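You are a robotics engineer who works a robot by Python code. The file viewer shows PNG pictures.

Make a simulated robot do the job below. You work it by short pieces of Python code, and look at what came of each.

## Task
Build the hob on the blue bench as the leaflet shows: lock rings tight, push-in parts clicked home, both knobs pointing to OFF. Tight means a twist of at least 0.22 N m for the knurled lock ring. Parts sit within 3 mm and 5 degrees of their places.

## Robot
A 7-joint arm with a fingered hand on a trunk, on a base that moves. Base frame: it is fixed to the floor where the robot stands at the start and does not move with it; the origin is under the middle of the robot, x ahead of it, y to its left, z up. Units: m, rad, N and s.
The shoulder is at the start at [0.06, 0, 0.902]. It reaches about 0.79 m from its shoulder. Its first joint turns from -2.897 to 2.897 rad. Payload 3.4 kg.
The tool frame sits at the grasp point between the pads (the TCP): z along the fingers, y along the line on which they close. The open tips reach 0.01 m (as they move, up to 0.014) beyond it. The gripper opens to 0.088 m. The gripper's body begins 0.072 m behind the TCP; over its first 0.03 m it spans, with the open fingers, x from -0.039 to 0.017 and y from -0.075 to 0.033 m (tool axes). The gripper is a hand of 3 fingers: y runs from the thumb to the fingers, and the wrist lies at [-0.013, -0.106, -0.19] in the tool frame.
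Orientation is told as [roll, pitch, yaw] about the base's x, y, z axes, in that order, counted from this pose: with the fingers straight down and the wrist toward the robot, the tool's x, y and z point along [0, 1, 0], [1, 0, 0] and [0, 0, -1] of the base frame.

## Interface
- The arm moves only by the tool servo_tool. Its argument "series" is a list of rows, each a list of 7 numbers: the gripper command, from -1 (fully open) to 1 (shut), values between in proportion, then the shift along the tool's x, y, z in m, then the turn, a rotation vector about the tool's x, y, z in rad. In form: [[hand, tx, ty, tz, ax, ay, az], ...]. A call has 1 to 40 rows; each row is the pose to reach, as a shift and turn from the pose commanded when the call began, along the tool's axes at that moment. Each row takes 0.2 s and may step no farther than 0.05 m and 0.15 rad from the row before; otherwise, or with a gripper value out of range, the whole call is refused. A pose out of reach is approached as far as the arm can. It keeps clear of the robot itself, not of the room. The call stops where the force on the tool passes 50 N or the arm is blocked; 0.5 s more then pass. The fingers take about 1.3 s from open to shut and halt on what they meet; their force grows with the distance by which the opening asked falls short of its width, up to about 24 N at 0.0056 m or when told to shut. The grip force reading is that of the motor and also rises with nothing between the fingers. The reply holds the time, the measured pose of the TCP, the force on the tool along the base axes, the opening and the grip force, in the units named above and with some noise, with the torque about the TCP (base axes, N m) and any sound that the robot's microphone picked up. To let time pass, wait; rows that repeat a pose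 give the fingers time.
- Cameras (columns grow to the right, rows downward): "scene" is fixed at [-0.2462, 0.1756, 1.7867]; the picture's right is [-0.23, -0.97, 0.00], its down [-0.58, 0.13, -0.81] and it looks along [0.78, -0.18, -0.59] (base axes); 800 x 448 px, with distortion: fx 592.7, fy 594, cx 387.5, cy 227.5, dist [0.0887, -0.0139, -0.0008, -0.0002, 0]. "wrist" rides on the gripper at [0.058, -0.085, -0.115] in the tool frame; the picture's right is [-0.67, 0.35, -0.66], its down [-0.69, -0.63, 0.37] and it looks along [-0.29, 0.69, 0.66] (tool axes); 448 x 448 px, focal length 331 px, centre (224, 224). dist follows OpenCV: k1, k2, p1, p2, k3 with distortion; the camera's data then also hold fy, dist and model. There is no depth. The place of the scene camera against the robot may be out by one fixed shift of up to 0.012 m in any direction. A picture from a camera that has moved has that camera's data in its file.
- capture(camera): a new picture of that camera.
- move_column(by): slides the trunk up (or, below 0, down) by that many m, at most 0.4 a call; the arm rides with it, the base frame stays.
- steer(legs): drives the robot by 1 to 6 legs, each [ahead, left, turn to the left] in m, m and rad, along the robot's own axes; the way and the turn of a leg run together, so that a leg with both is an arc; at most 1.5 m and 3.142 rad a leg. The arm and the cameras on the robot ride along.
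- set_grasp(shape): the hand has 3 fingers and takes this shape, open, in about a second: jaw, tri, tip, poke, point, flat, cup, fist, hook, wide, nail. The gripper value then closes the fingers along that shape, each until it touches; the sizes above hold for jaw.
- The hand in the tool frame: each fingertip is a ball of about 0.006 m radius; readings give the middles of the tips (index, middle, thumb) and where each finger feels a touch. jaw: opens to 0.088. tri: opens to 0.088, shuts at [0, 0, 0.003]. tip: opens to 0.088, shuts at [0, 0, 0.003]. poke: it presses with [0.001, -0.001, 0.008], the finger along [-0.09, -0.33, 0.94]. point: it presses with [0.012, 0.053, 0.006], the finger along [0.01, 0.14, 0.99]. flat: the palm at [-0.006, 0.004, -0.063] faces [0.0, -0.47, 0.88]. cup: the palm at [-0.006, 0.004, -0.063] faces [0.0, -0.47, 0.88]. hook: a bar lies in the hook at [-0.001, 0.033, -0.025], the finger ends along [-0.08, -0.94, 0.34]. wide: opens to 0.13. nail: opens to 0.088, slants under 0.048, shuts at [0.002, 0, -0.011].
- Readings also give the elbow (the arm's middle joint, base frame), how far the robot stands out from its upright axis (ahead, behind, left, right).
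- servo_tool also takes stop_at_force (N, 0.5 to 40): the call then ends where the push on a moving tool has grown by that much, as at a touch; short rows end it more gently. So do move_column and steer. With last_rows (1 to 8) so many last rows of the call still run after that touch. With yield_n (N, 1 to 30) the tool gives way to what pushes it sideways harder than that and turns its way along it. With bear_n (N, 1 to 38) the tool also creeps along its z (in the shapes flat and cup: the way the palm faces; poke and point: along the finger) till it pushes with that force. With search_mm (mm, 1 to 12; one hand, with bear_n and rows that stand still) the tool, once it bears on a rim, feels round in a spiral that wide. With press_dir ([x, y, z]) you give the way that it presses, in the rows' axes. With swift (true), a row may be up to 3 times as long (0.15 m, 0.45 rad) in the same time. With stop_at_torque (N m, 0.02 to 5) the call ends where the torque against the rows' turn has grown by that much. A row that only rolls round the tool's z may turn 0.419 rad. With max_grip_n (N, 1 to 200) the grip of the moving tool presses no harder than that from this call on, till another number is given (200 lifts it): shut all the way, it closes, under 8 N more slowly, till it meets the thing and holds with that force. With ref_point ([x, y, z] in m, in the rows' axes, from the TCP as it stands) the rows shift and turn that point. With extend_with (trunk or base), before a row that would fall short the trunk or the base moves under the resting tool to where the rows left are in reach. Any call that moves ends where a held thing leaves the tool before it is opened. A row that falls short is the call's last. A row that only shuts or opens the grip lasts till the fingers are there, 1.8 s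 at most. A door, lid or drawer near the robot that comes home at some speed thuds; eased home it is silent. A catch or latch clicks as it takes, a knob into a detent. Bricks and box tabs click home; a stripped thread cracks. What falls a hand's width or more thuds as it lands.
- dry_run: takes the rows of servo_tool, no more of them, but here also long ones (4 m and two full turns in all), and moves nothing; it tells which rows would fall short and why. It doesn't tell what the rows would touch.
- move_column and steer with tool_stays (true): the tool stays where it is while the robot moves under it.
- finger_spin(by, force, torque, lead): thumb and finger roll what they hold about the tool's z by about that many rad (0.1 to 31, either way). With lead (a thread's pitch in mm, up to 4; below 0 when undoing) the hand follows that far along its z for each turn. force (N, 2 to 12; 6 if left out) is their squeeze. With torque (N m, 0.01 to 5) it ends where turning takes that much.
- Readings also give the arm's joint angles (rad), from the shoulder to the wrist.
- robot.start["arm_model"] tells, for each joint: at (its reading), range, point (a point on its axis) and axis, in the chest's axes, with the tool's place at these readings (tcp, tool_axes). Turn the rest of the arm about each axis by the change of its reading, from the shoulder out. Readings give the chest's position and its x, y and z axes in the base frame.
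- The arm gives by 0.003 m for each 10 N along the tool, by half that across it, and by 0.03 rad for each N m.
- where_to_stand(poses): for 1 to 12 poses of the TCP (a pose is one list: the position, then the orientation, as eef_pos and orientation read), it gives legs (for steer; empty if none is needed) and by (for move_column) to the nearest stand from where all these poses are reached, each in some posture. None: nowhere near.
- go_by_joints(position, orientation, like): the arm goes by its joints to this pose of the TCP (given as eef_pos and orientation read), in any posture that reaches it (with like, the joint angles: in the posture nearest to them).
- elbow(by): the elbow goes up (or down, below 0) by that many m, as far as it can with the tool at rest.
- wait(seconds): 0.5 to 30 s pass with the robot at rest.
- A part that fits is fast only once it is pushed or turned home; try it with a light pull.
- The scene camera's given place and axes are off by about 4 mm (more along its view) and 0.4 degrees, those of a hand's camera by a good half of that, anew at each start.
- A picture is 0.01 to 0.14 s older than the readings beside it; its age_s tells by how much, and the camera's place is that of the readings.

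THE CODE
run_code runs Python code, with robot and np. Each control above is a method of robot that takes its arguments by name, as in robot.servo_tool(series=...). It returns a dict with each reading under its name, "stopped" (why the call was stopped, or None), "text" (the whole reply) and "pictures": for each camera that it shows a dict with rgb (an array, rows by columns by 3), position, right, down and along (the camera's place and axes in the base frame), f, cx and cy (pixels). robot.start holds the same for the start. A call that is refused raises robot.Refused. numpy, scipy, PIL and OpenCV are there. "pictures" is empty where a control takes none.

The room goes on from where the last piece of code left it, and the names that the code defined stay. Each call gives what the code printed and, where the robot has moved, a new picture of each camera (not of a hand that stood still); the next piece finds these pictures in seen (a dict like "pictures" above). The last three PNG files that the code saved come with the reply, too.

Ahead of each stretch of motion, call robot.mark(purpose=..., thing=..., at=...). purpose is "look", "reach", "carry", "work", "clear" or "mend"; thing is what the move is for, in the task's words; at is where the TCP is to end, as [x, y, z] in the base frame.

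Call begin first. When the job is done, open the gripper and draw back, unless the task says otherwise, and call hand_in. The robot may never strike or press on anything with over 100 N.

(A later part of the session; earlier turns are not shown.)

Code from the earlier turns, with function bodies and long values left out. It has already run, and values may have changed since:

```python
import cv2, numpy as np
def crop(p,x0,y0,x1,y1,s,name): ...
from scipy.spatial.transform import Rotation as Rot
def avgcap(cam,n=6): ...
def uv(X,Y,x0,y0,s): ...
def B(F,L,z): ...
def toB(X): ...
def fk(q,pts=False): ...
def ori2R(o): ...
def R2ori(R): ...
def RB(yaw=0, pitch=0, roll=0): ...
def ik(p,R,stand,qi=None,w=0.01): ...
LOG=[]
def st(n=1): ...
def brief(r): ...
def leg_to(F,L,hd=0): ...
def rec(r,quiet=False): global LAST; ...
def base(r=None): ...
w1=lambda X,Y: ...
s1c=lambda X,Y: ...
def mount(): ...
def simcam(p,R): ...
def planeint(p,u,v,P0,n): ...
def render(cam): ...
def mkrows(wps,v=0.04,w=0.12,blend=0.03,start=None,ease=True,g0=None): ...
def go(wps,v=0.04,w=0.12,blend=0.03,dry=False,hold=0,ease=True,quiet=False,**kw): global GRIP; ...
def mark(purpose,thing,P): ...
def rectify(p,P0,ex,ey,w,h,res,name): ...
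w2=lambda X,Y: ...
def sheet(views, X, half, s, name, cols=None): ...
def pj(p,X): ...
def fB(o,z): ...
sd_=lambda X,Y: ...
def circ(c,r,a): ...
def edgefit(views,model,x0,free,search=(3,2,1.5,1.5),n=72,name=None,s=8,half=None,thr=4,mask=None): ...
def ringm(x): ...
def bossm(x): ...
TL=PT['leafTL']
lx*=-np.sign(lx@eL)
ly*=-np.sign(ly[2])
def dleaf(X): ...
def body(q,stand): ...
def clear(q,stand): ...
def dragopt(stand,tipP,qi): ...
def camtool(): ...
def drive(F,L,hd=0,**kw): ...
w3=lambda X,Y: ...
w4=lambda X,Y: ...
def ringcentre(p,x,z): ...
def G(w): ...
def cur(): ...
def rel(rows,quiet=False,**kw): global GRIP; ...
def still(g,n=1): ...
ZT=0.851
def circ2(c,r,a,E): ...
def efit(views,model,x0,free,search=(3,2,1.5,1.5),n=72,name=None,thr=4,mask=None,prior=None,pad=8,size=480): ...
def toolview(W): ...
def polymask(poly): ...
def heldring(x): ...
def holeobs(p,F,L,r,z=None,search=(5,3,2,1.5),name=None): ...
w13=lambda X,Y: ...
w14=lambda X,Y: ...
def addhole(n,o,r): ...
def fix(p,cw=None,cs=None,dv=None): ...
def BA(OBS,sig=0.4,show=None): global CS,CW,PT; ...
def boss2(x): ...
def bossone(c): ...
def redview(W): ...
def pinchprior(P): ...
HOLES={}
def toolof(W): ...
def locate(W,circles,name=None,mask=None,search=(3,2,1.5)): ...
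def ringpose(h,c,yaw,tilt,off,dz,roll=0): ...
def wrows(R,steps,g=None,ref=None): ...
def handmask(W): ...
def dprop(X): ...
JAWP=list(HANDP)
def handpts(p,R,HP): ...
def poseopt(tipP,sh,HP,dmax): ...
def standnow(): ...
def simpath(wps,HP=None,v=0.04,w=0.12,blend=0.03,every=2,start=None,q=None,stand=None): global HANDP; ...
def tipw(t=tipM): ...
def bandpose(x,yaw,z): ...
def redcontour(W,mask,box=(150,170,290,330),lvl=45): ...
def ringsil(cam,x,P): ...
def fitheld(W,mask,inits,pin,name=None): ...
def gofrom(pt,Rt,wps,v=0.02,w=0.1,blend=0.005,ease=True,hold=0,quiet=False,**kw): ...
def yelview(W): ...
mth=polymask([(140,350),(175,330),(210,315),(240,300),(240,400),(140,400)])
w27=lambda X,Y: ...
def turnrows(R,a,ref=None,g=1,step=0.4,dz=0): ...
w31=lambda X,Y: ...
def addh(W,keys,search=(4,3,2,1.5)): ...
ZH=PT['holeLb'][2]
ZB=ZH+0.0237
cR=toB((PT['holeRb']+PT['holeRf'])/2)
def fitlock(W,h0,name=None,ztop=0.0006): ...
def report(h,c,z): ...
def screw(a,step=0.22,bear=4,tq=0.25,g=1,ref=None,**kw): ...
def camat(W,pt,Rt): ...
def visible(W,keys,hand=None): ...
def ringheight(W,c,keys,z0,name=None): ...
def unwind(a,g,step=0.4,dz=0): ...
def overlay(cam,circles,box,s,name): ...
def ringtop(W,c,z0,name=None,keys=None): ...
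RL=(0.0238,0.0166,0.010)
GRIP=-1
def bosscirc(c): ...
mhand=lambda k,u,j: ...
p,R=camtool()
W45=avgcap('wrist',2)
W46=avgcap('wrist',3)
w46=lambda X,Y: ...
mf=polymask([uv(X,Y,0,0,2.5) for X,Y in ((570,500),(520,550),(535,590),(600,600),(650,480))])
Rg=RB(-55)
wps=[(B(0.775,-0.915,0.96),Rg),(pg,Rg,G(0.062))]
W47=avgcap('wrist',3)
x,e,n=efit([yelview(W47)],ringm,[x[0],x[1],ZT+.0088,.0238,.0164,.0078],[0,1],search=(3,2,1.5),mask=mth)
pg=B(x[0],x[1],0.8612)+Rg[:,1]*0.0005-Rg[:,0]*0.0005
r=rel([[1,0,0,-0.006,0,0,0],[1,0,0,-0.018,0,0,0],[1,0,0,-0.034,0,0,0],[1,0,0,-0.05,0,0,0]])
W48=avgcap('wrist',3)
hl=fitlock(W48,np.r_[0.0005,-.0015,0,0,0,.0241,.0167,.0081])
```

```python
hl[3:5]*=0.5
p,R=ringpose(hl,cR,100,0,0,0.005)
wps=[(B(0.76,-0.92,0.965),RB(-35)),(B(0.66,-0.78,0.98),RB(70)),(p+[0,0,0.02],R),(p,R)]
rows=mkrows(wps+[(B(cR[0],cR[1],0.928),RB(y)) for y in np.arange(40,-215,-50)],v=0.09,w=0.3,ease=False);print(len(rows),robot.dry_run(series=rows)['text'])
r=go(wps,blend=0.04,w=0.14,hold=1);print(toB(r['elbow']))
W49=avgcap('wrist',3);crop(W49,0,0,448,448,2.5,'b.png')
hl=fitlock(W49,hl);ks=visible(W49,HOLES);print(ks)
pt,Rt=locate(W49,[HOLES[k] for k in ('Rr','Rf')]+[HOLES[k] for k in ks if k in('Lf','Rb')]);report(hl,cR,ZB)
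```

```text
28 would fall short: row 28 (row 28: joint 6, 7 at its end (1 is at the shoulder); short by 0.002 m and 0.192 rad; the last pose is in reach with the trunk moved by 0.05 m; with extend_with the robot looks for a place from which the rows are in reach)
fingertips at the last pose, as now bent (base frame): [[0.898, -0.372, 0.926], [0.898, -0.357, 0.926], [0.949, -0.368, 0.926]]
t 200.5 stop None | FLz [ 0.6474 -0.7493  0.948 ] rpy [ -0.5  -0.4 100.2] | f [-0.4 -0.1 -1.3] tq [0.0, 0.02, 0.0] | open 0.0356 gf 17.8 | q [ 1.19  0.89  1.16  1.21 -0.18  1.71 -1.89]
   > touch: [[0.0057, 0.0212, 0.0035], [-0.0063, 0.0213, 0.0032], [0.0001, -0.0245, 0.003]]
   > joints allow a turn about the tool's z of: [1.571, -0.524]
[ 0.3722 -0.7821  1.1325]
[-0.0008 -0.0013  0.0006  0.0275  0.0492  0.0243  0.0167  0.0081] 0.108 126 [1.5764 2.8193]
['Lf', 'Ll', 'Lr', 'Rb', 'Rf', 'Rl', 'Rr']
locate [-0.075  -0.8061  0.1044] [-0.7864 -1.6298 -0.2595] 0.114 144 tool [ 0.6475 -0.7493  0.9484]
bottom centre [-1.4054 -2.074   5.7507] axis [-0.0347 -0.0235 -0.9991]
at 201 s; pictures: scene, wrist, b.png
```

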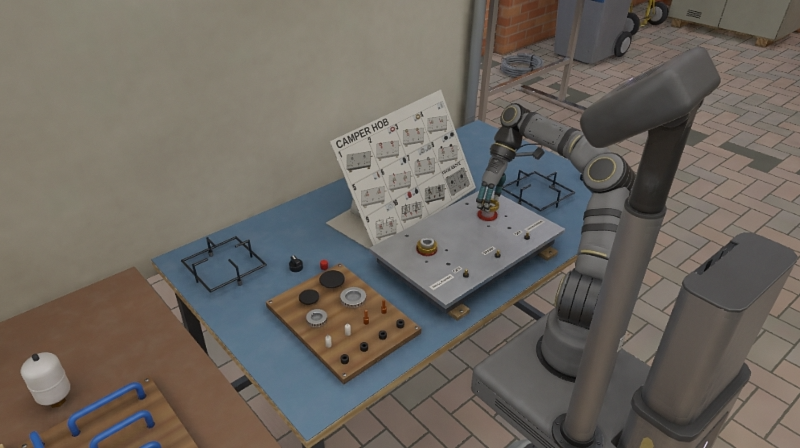

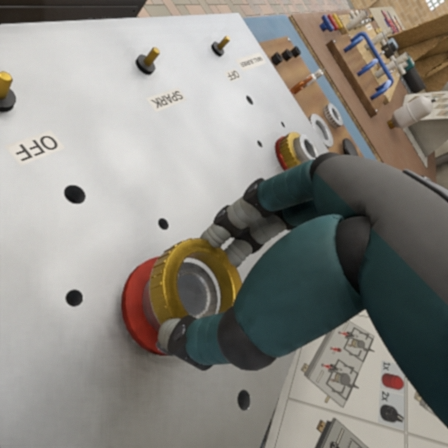

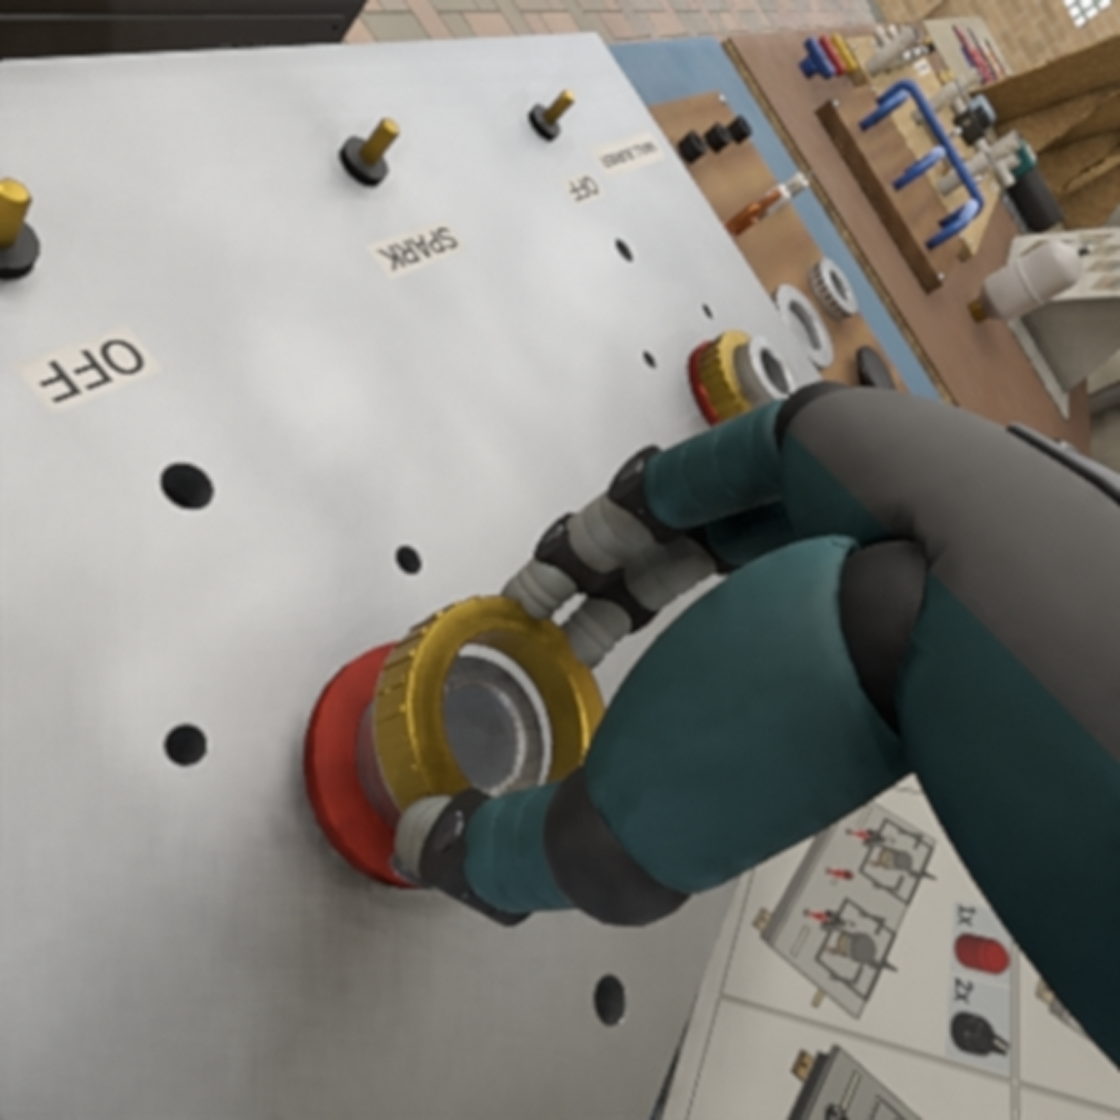

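```python
crop(W49,268,125,325,178,16,'b.png')
def align(h,c,z,dz,k=1.0,n=3):
    Et=Rot.from_rotvec([h[3],h[4],0]).as_matrix();ref=Rt@(h[:3]+Et[:,2]*h[7]);e=toB(pt+ref)-[c[0],c[1],z];ax=toB(Rt@Et[:,2]);rv=np.cross(ax,[0,0,-1.])*k
    steps=[(-e[0]*min(1,t*1.5),-e[1]*min(1,t*1.5),(dz-e[2])*t,rv*min(1,t*1.5)) for t in np.arange(1,n+1)/n]
    return wrows(Rt,steps,ref=ref)
r=rel(align(hl,cR,ZB,0.0015,k=0.8))
W50=avgcap('wrist',2);hl=fitlock(W50,hl);pt,Rt=locate(W50,[HOLES[k] for k in ('Rr','Rf','Rb','Rl')]);report(hl,cR,ZB);crop(W50,90,200,260,380,6,'a.png')
```

```text
t 201.5 stop None | FLz [ 0.6485 -0.7476  0.9436] rpy [ -2.5  -1.4 100.3] | f [-0.5  0.7 -0.5] tq [-0.02, 0.03, 0.0] | open 0.0355 gf 18.1 | q [ 1.22  0.89  1.18  1.25 -0.16  1.67 -1.91]
   > touch: [[0.0063, 0.02, 0.0032], [-0.0065, 0.0211, 0.0037], [0.0004, -0.0235, 0.0025]]
   > joints allow a turn about the tool's z of: [1.92, -0.698]
[-0.0007 -0.0013  0.0006  0.0279  0.0448  0.0243  0.0167  0.0081] 0.105 128 [1.5982 2.5648]
locate [ 0.067   0.1966 -0.5784] [ 0.0946 -0.5425 -1.2472] 0.105 144 tool [ 0.6481 -0.7469  0.9445]
bottom centre [-0.5471  0.4287  1.9091] axis [-0.0001 -0.0033 -1.    ]
at 202 s; pictures: scene, wrist, b.png, a.png
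```

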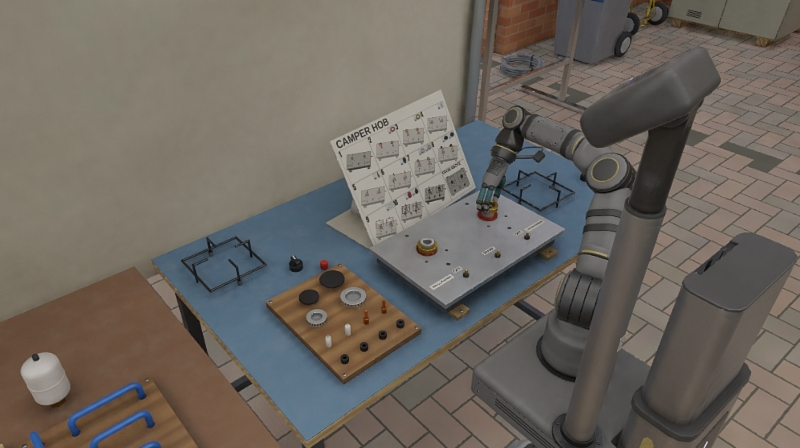

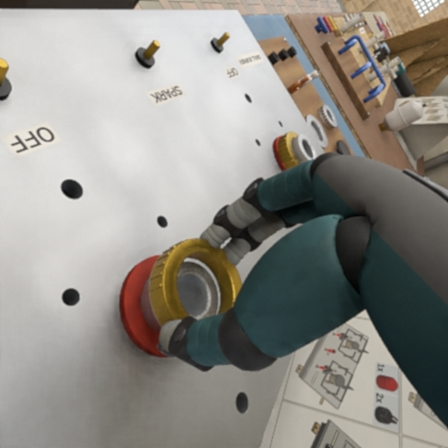

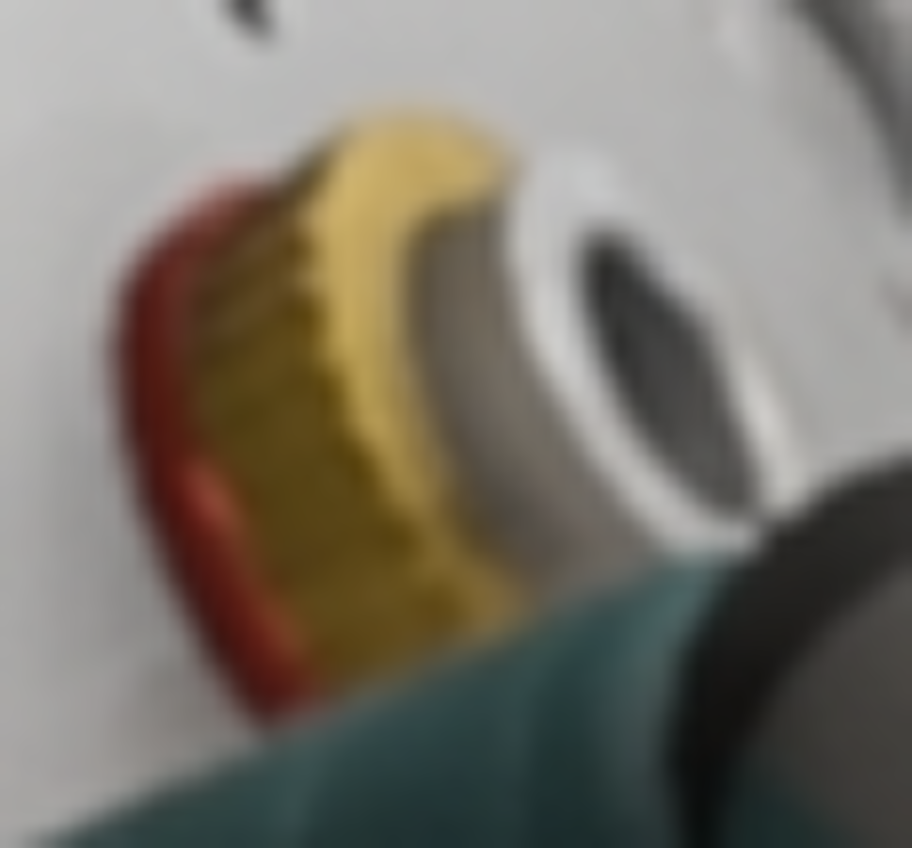

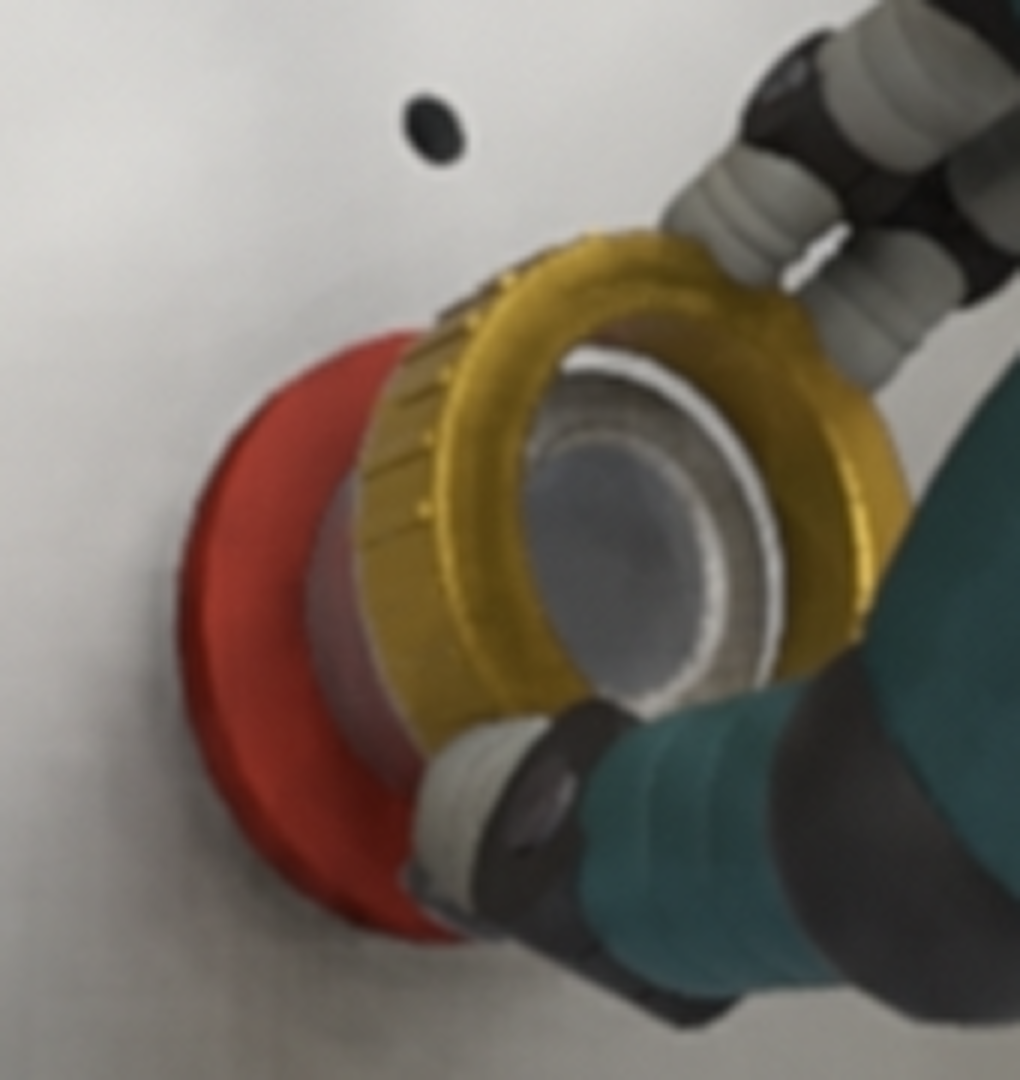

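```python
dn=[float(x) for x in Rt.T@[0,0,-1.]]
r=rel(wrows(Rt,[(.0005,-.0003,-.001),(.0005,-.0003,-.003),(.0005,-.0003,-.005)]+[(.0005,-.0003,-.006)]*7),bear_n=4,press_dir=dn)
W51=avgcap('wrist',2);pt,Rt=locate(W51,[HOLES[k] for k in ('Rr','Rf','Rb','Rl')]);report(hl,cR,ZB);crop(W51,90,200,260,380,6,'a.png')
ax=Rt.T@[0,0,-1.];REF=[-0.0007,-0.0013,0.004]
rows=[[1,0,0,0]+list(ax*a) for a in np.arange(1,36)*0.148];print(robot.dry_run(series=[[float(x) for x in q] for q in rows])['text'])
```

```text
t 203.7 stop None | FLz [ 0.6479 -0.7487  0.9301] rpy [ -2.6  -1.3 100.3] | f [ 1.6 -0.6  4.5] tq [-0.06, -0.04, 0.05] | open 0.0355 gf 17.7 | q [ 1.22  0.91  1.16  1.28 -0.17  1.64 -1.92]
   > mean force: [0.55, 0.16, 1.78]
   > touch: [[0.0057, 0.0204, 0.0033], [-0.0067, 0.0212, 0.0027], [-0.0002, -0.024, 0.0031]]
   > joints allow a turn about the tool's z of: [1.745, -1.047]
locate [-0.9075 -0.9286 -0.7599] [-0.0076  0.5577 -0.4636] 0.111 144 tool [ 0.6483 -0.7474  0.9304]
bottom centre [ -0.3437  -0.0789 -12.2126] axis [ 0.0006 -0.0036 -1.    ]
would fall short: row 34, 35 (row 34: joint 6 at its end (1 is at the shoulder); short by 0.0 m and 0.105 rad; the last pose is in reach with the trunk moved by 0.05 m; with extend_with the robot looks for a place from which the rows are in reach)
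fingertips at the last pose, as now bent (base frame): [[0.899, -0.375, 0.926], [0.896, -0.361, 0.927], [0.948, -0.358, 0.925]]
at 204 s; pictures: scene, wrist, a.png
```

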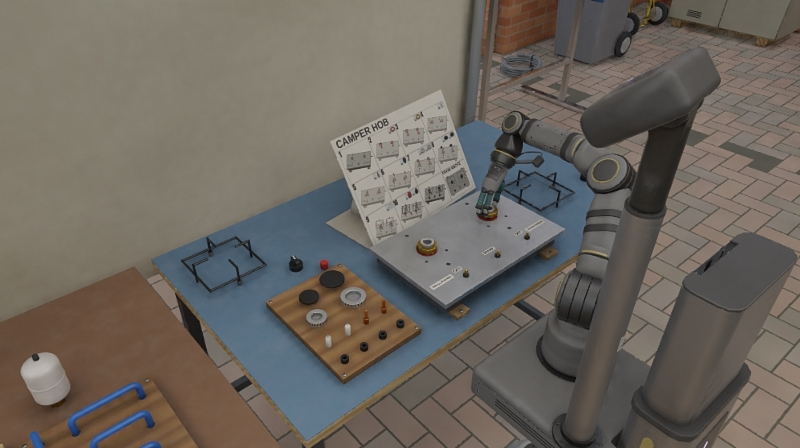

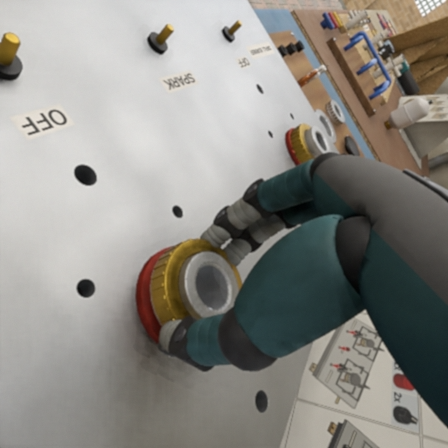

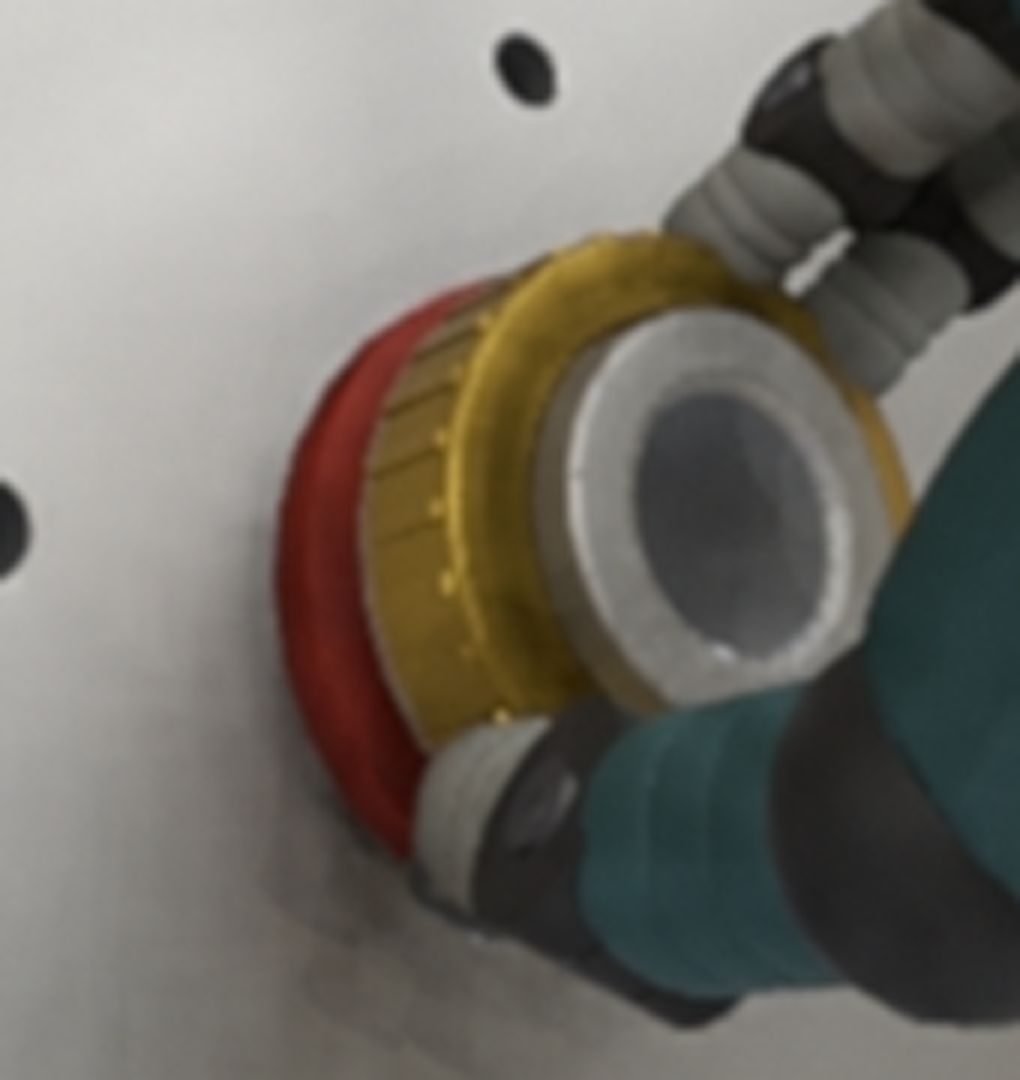

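```python
print([toB(l['elbow']) for l in LOG if abs(l['clock']-102.9)<.05])
mark('work','second lock ring',B(cR[0],cR[1],0.926))
r=rel([[1,0,0,0]+list(ax*a) for a in np.arange(1,33)*0.148],ref_point=REF,bear_n=3,press_dir=[float(x) for x in ax],stop_at_torque=0.25);print(toB(r['elbow']))
W52=avgcap('wrist',2);ks=visible(W52,HOLES);print(ks)
def loc(W,c,extra=(),name=None):
    ks=[k for k in visible(W,HOLES) if np.linalg.norm(HOLES[k][0]-W['position'])<0.3]
    return locate(W,[HOLES[k] for k in ks]+[bosscirc(c)]+list(extra),mask=mhand,name=name)
def ringtop(W,c,z0,name=None):
    pt_,Rt_=loc(W,c);cam=camat(W,pt_,Rt_);msk=lambda k,u,j:u[1]>315 or u[0]>228
    z=efit([cam],lambda x:[(B(c[0],c[1],x[0]),.0163,'near')],[ZH+z0],[0],mask=msk,search=(3,2,1.5))[0][0]
    print('ring top above plate, mm',round((z-ZH)*1000,2),'axis in tool',Rt_.T@(B(c[0],c[1],z)-pt_))
    if name: overlay(cam,[(B(c[0],c[1],ZH+.0045),.025,(0,0,255)),(B(c[0],c[1],z),.0163,(0,255,0)),(B(c[0],c[1],z),.0232,(255,255,255)),(B(c[0],c[1],ZB),.016,(255,0,255))],(120,210,270,360),7,name)
    return pt_,Rt_,z-ZH
ringtop(W51,cR,.0193);pt,Rt,zr=ringtop(W52,cR,.018,'a.png')
```

```text
[array([ 0.5447, -0.2763,  1.0378])]
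t 210.7 stop None | FLz [ 0.6485 -0.7514  0.928 ] rpy [  -2.3   -1.5 -171.1] | f [ 2.5 -3.6  1.7] tq [-0.02, -0.05, 0.0] | open 0.035 gf 18.4 | q [ 2.82 -1.08  1.85  1.08  0.49  2.03  2.16]
   > touch: [[0.007, 0.019, 0.0029], [-0.0072, 0.0195, 0.0033], [-0.001, -0.0249, 0.003]]
   > joints allow a turn about the tool's z of: [0.0, -2.443]
[ 0.4998 -0.5537  1.0963]
['Rr']
locate [-0.9484 -0.9184 -0.7518] [ 0.0352  0.3732 -0.5161] 0.118 167 tool [ 0.6483 -0.7474  0.9304]
ring top above plate, mm 20.27 axis in tool [-0.0011 -0.0013 -0.0001]
locate [-1.2826  1.4449 -0.2031] [-0.5439 -9.8    -0.0198] 0.201 58 tool [ 0.6488 -0.7506  0.9296]
ring top above plate, mm 17.9 axis in tool [-0.0019 -0.0011  0.0015]
at 211 s; pictures: scene, wrist, a.png
```

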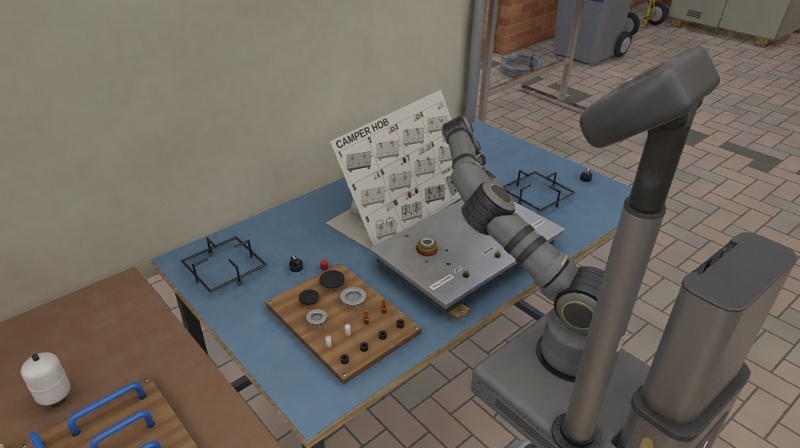

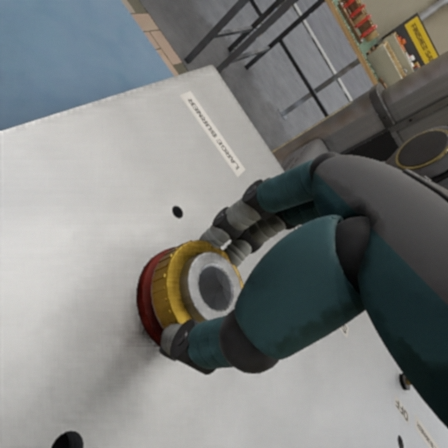

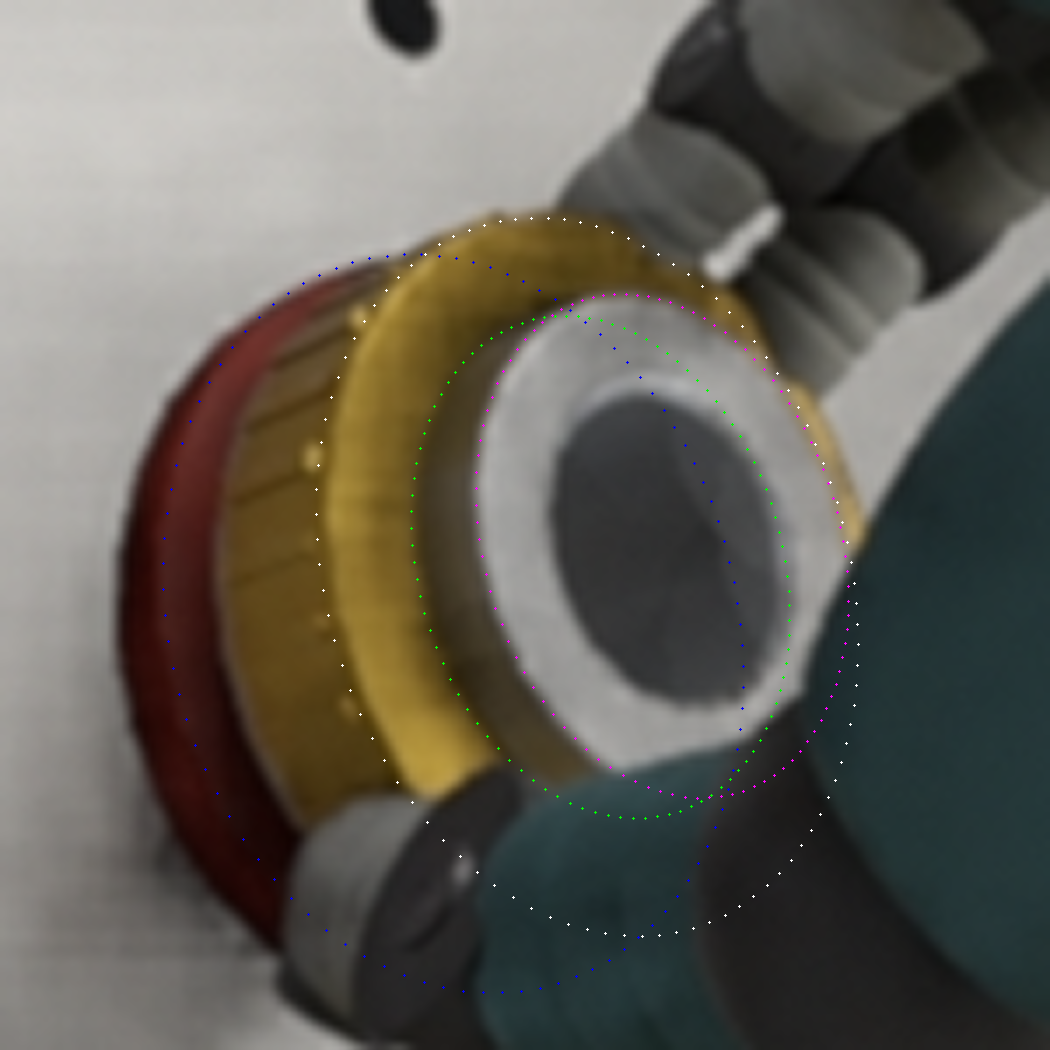

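```python
def rewind(c,z,a,pt,Rt,g=None,step=0.4):
    g=G(0.062) if g is None else g
    zt=Rt.T@[0,0,-1.];rv=np.cross([0,0,1.],zt);d=Rt.T@(B(c[0],c[1],z)-pt)
    r=rel([[g,0,0,0,0,0,0],[g]+list(d)+list(rv)],quiet=True)
    n=int(np.ceil(a/step))+1;w=np.minimum(1,np.minimum(np.arange(1,n+1),np.arange(n,0,-1))/2.0);s=np.cumsum(w)/w.sum()
    rows=[[g,0,0,0,0,0,float(-a*x)] for x in s];t=robot.dry_run(series=rows)['text']
    if not t.startswith('every'): print(t);return None
    return rel(rows)
r=rewind(cR,0.9285,4.75,pt,Rt)
if r:
    print(toB(r['elbow']));W53=avgcap('wrist',2);pt,Rt,zr=ringtop(W53,cR,.019,'a.png')
```

```text
t 216.4 stop None | FLz [ 0.6491 -0.7481  0.9263] rpy [ -0.3  -0.1 100.8] | f [-1.  -0.7  0.3] tq [0.01, 0.0, 0.01] | open 0.0623 gf 0.1 | q [ 0.99  0.72  0.72  1.25  0.1   1.65 -2.1 ]
   > joints allow a turn about the tool's z of: [2.094, -1.047]
[ 0.3905 -0.7451  1.1589]
locate [-0.7826  0.6183 -0.1619] [ 0.4426 -0.9431 -0.8427] 0.111 169 tool [ 0.6498 -0.7473  0.9276]
ring top above plate, mm 19.19 axis in tool [ 0.0004 -0.0011 -0.0019]
at 216 s; pictures: scene, wrist, a.png
```

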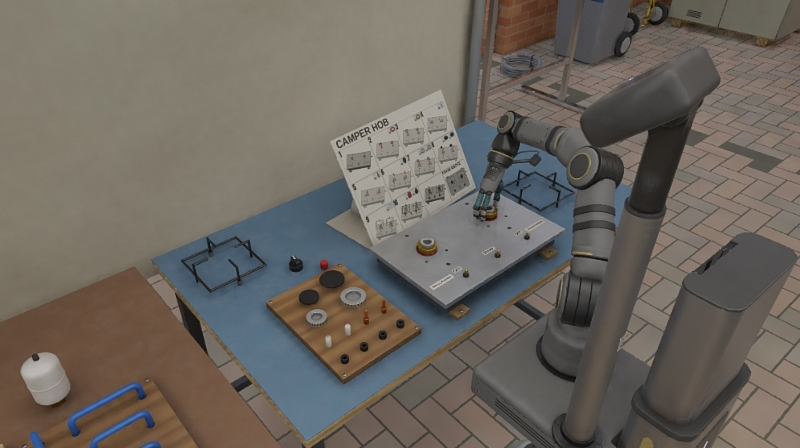

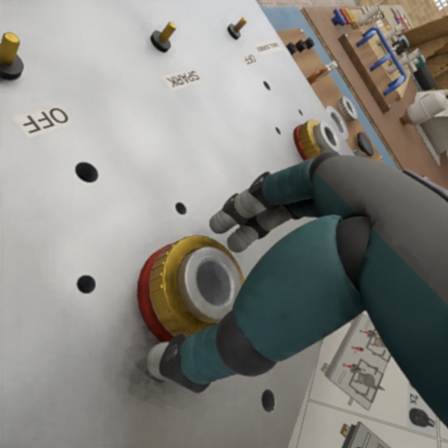

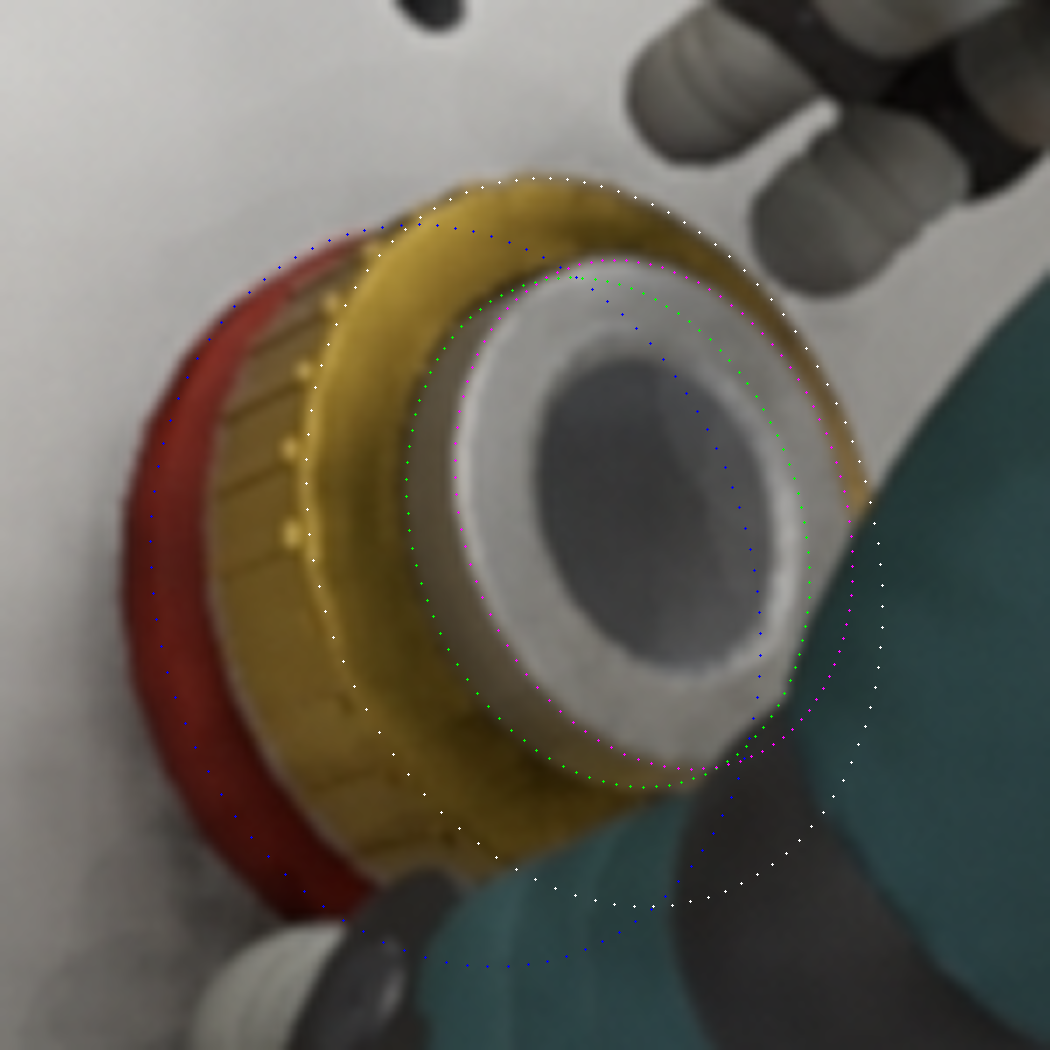

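```python
REF=[0.0003,-0.001,0.003]
def sweep(a,step,tq=0.25):
    rows=[[1,0,0,0,0,0,0]];r=rel(rows,quiet=True,max_grip_n=18)
    n=int(np.ceil(a/step))+1;w=np.minimum(1,np.minimum(np.arange(1,n+1),np.arange(n,0,-1))/2.0);s=np.cumsum(w)/w.sum()
    print('grip',r['opening'],r['finger_force'],r.get('touch'))
    return rel([[1,0,0,0,0,0,float(a*x)] for x in s],ref_point=REF,stop_at_torque=tq)
for i in range(2):
    r=sweep(4.6,0.3)
    if r['stopped']: break
    W=avgcap('wrist',1);pt,Rt=camtool()
    r=rewind(cR,0.9278-0.0008*i,4.6,pt,Rt)
    if r is None: break
    W54=avgcap('wrist',2);pt,Rt,zr=ringtop(W54,cR,zr-.0011,'a.png')
    d=Rt.T@(B(cR[0],cR[1],ZH+zr)-pt)
    if np.hypot(d[0]-.0003,d[1]+.001)>0.002: print('off centre');break
```

```text
grip 0.0381 17.6 [[0.0053, 0.0202, 0.0049], [-0.0066, 0.021, 0.0029], [0.0001, -0.0239, 0.0033]]
t 221.8 stop None | FLz [ 0.6478 -0.7502  0.9254] rpy [   0.1    0.4 -162.9] | f [ 1.3 -3.6  0.6] tq [-0.06, 0.08, 0.06] | open 0.034 gf 17.8 | q [ 2.7  -1.03  1.84  1.22  0.42  1.87  2.08]
   > touch: [[0.0055, 0.0202, 0.0024], [-0.0075, 0.0206, 0.0045], [0.0014, -0.0235, 0.0024]]
   > joints allow a turn about the tool's z of: [0.175, -2.269]
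t 226.8 stop None | FLz [ 0.6498 -0.7487  0.9287] rpy [ -0.5   0.  101. ] | f [-1.3  0.6  0.5] tq [0.01, 0.01, 0.0] | open 0.0622 gf 0.1 | q [ 0.99  0.72  0.72  1.24  0.1   1.66 -2.11]
   > joints allow a turn about the tool's z of: [2.094, -0.698]
locate [-0.6709 -0.7516 -0.345 ] [-0.2564 -2.3417 -0.9947] 0.117 168 tool [ 0.6494 -0.7483  0.9291]
ring top above plate, mm 18.15 axis in tool [-0.0002 -0.0002  0.0007]
grip 0.0396 18.2 [[0.0065, 0.022, 0.0032], [-0.0067, 0.0221, 0.003], [0.0, -0.0233, 0.0015]]
t 232.5 stop None | FLz [ 0.6494 -0.7491  0.9282] rpy [   0.1    0.  -162.5] | f [-1.  -1.6 -1.1] tq [-0.03, -0.01, 0.03] | open 0.0366 gf 12.9 | q [ 0.51  0.68  0.46  1.21 -0.53  1.92  2.76]
   > touch: [[0.0067, 0.0209, 0.0032], [-0.0053, 0.0211, 0.004], [-0.0003, -0.0232, 0.0028]]
   > joints allow a turn about the tool's z of: [0.349, -2.094]
t 237.5 stop None | FLz [ 0.6488 -0.7489  0.9266] rpy [ -0.3  -0.1 101.4] | f [-0.2  0.5  0.4] tq [0.02, -0.02, -0.01] | open 0.0624 gf 0.0 | q [ 0.73  0.64  0.28  1.24  0.33  1.7  -2.26]
   > joints allow a turn about the tool's z of: [1.92, -0.873]
locate [ 0.2964 -0.8584  0.1901] [-1.0579 -0.0897  0.6433] 0.106 166 tool [ 0.6488 -0.7484  0.9282]
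ring top above plate, mm 17.05 axis in tool [-0.0007 -0.0002  0.0009]
at 238 s; pictures: scene, wrist, a.png
```

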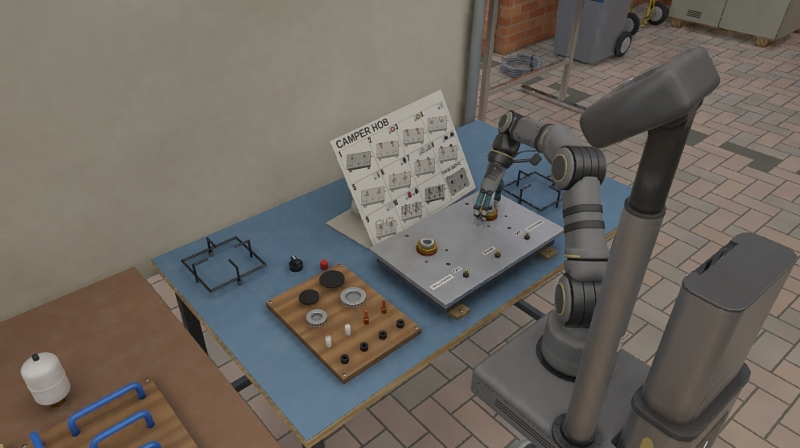

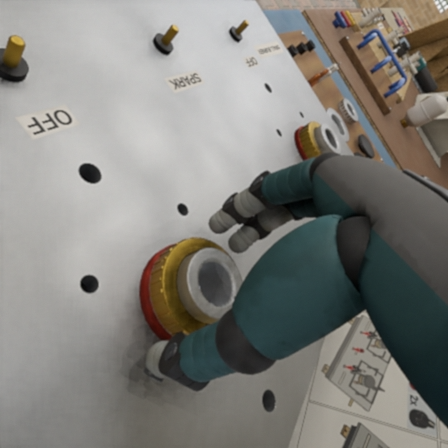

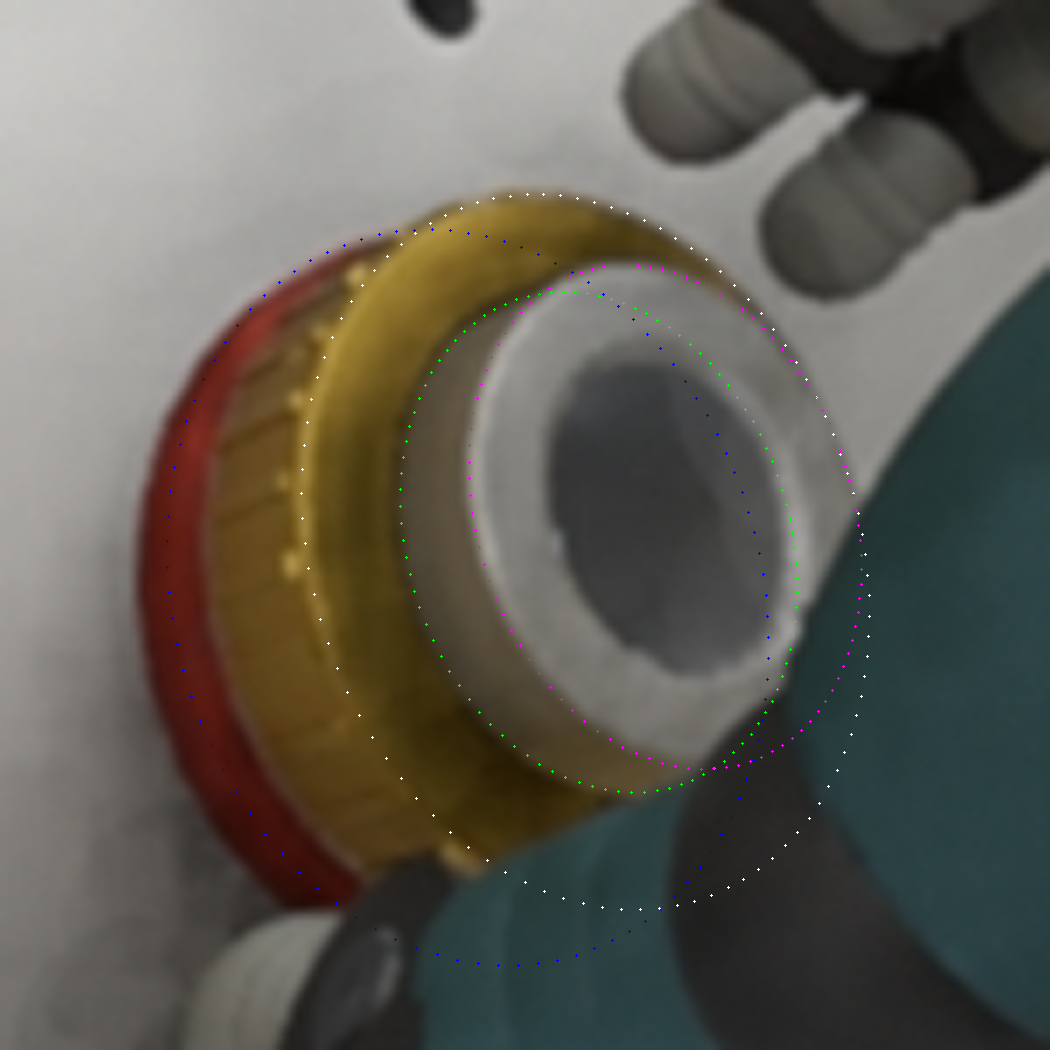

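```python
r=rel([[GRIP,-.0006,.0004,.0017,0,0,0],[1,-.0006,.0004,.0017,0,0,0],[1,-.0006,.0004,.0017,0,0,0]],max_grip_n=20)
REF=[0.,-0.0008,0.003]
r=rel([[1,0,0,a*0.0015/6.283*0.6,0,0,a] for a in np.arange(1,33)*0.145],ref_point=REF,stop_at_torque=0.28);print(r['fingertips'])
W55=avgcap('wrist',2);pt,Rt,zr=ringtop(W55,cR,.016,'a.png')
```

```text
t 239.5 stop None | FLz [ 0.6493 -0.7473  0.9269] rpy [ -0.1   0.2 101.1] | f [0.3 0.6 0. ] tq [-0.01, 0.01, 0.04] | open 0.0357 gf 20.3 | q [ 0.72  0.64  0.28  1.25  0.33  1.69 -2.26]
   > mean force: [0.0, 0.43, -0.14]
   > touch: [[0.0063, 0.02, 0.0035], [-0.0059, 0.0204, 0.0031], [0.0001, -0.0255, 0.003]]
   > joints allow a turn about the tool's z of: [1.92, -0.873]
t 246.4 stop None | FLz [ 0.6489 -0.7495  0.9258] rpy [   0.3   -0.2 -165.2] | f [-2.4 -0.5  0. ] tq [0.01, 0.02, 0.02] | open 0.0343 gf 20.2 | q [ 0.42  0.68  0.31  1.19 -0.44  1.91  2.75]
   > touch: [[0.0075, 0.0206, 0.0024], [-0.0075, 0.0198, 0.0027], [-0.0004, -0.0251, 0.0017]]
   > joints allow a turn about the tool's z of: [0.349, -2.269]
[[0.0077, 0.0236, 0.0029], [-0.0077, 0.0221, 0.0035], [-0.0003, -0.0272, 0.0013]]
locate [-0.8859 -0.4882  0.5734] [  0.9452 -12.0117  -1.5865] 0.27 96 tool [ 0.6482 -0.7479  0.9255]
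ring top above plate, mm 14.1 axis in tool [ 0.0009 -0.0012  0.0012]
at 246 s; pictures: scene, wrist, a.png
```

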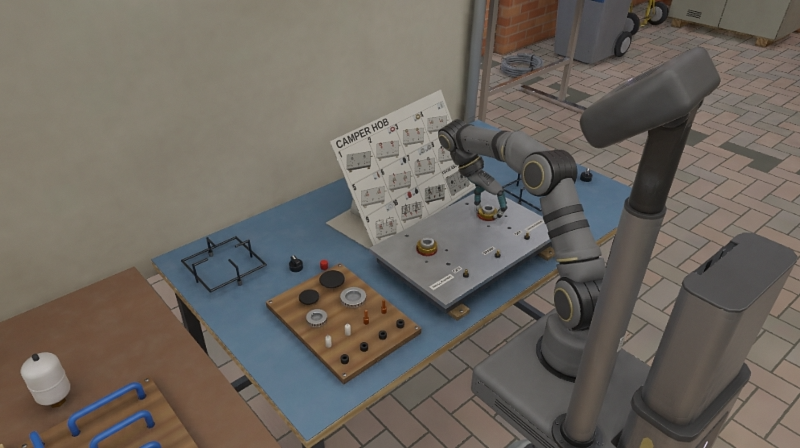

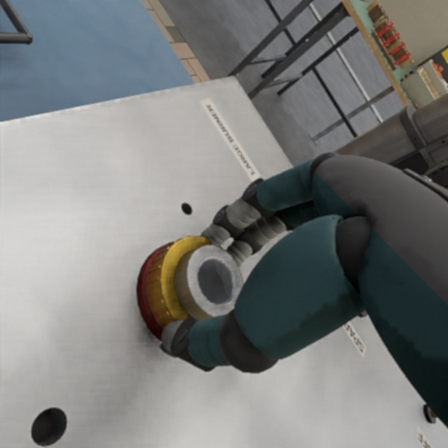

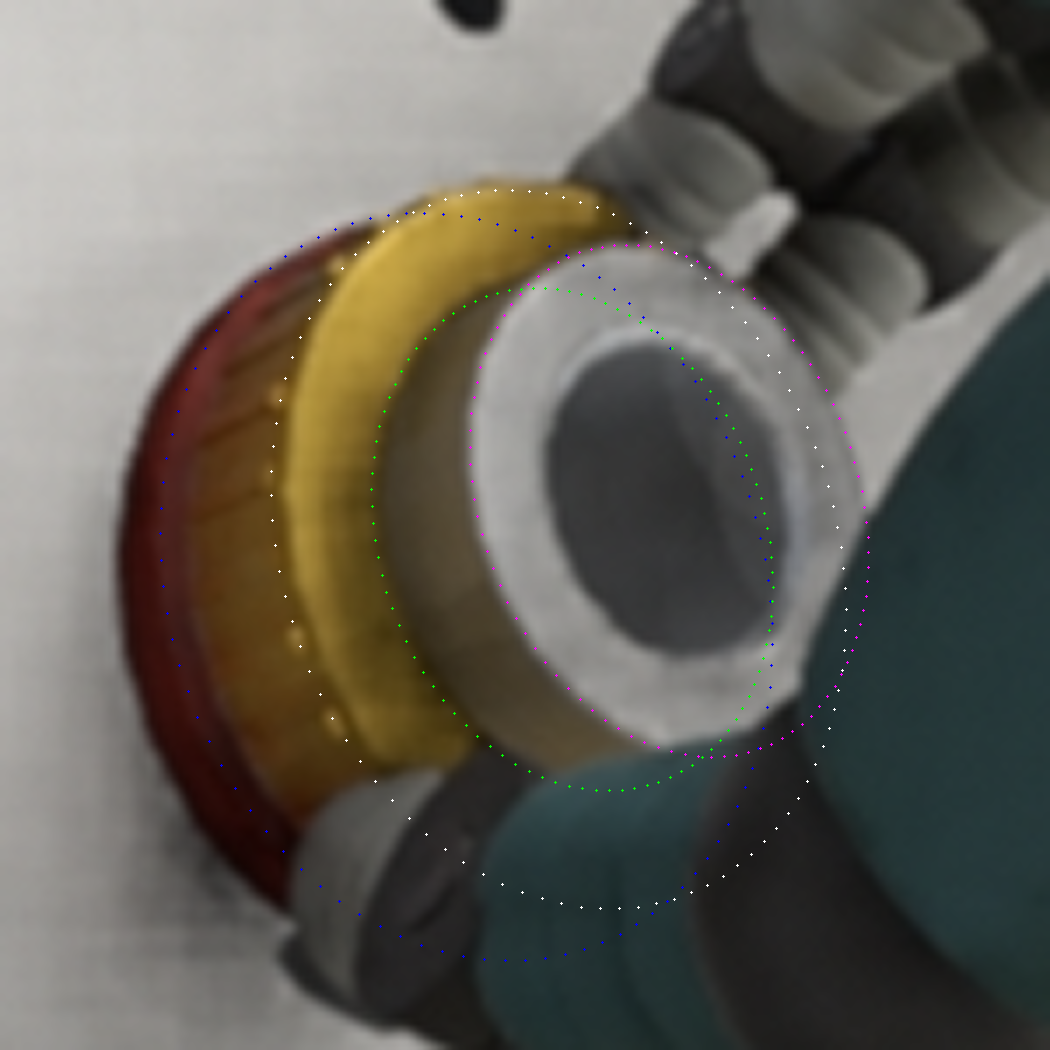

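```python
pt,Rt=camtool()
r=rewind(cR,0.9255,3.4,pt,Rt)
W56=avgcap('wrist',2);pt,Rt,zr=ringtop(W56,cR,.016,'a.png')
d=Rt.T@(B(cR[0],cR[1],0.9258)-pt)-[0,-.0008,0];print(d)
r=rel([[GRIP]+list(d)+[0,0,0],[1]+list(d)+[0,0,0],[1]+list(d)+[0,0,0]],max_grip_n=20)
r=rel([[1,0,0,0,0,0,a] for a in np.arange(1,34)*0.1],ref_point=REF,stop_at_torque=0.3);print(r['fingertips'])
W57=avgcap('wrist',2);pt,Rt,zr=ringtop(W57,cR,.016,'b.png')
```

```text
t 250.8 stop None | FLz [ 0.65   -0.7483  0.9267] rpy [-0.1 -0.2 30. ] | f [ 0.4  0.  -0.6] tq [0.02, 0.0, -0.02] | open 0.0627 gf 0.1 | q [ 0.66  0.17  0.04  1.89  0.75  0.93 -1.57]
   > joints allow a turn about the tool's z of: [0.698, -2.094]
locate [ 0.735  -0.6911 -0.3058] [ 0.2113 -0.0542 -0.4496] 0.124 96 tool [ 0.6495 -0.7484  0.9267]
ring top above plate, mm 15.88 axis in tool [-0.0001  0.0001  0.0006]
[-0.0001  0.0009  0.0009]
t 252.8 stop None | FLz [ 0.6486 -0.7484  0.9244] rpy [ 0.  -0.2 30. ] | f [ 0.4 -0.2 -0.8] tq [-0.04, -0.01, 0.05] | open 0.0372 gf 13.6 | q [ 0.66  0.18  0.04  1.89  0.75  0.93 -1.57]
   > mean force: [0.37, 0.84, 0.03]
   > touch: [[0.0062, 0.0214, 0.0034], [-0.0069, 0.021, 0.0032], [0.0001, -0.0228, 0.0027]]
   > joints allow a turn about the tool's z of: [0.698, -2.094]
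t 255.2 stop stopped in row 9: the torque grew by the amount asked; the commanded pose is now the measured one | FLz [ 0.65   -0.7475  0.9255] rpy [  0.2  -0.3 -13.7] | f [-1.1 -0.8 -0.1] tq [0.01, -0.03, 0.28] | open 0.0348 gf 19.1 | q [ 0.54 -0.03  0.08  2.14  0.35  0.42 -0.5 ]
   > touch: [[0.0072, 0.0205, 0.0036], [-0.0061, 0.0227, 0.0042], [-0.0027, -0.0232, 0.0017]]
   > joints allow a turn about the tool's z of: [0.0, -2.793]
   > stopped in row 9: the torque grew by the amount asked; the commanded pose is now the measured one
[[0.0085, 0.0237, 0.0033], [-0.0082, 0.0265, 0.004], [-0.0031, -0.0255, 0.003]]
locate [ 1.0637 -0.0186  1.1515] [-1.2975  1.6538 -0.8105] 0.188 95 tool [ 0.6501 -0.7478  0.9252]
ring top above plate, mm 15.56 axis in tool [-0.0007 -0.0003 -0.0006]
at 255 s; pictures: scene, wrist, a.png, b.png
```

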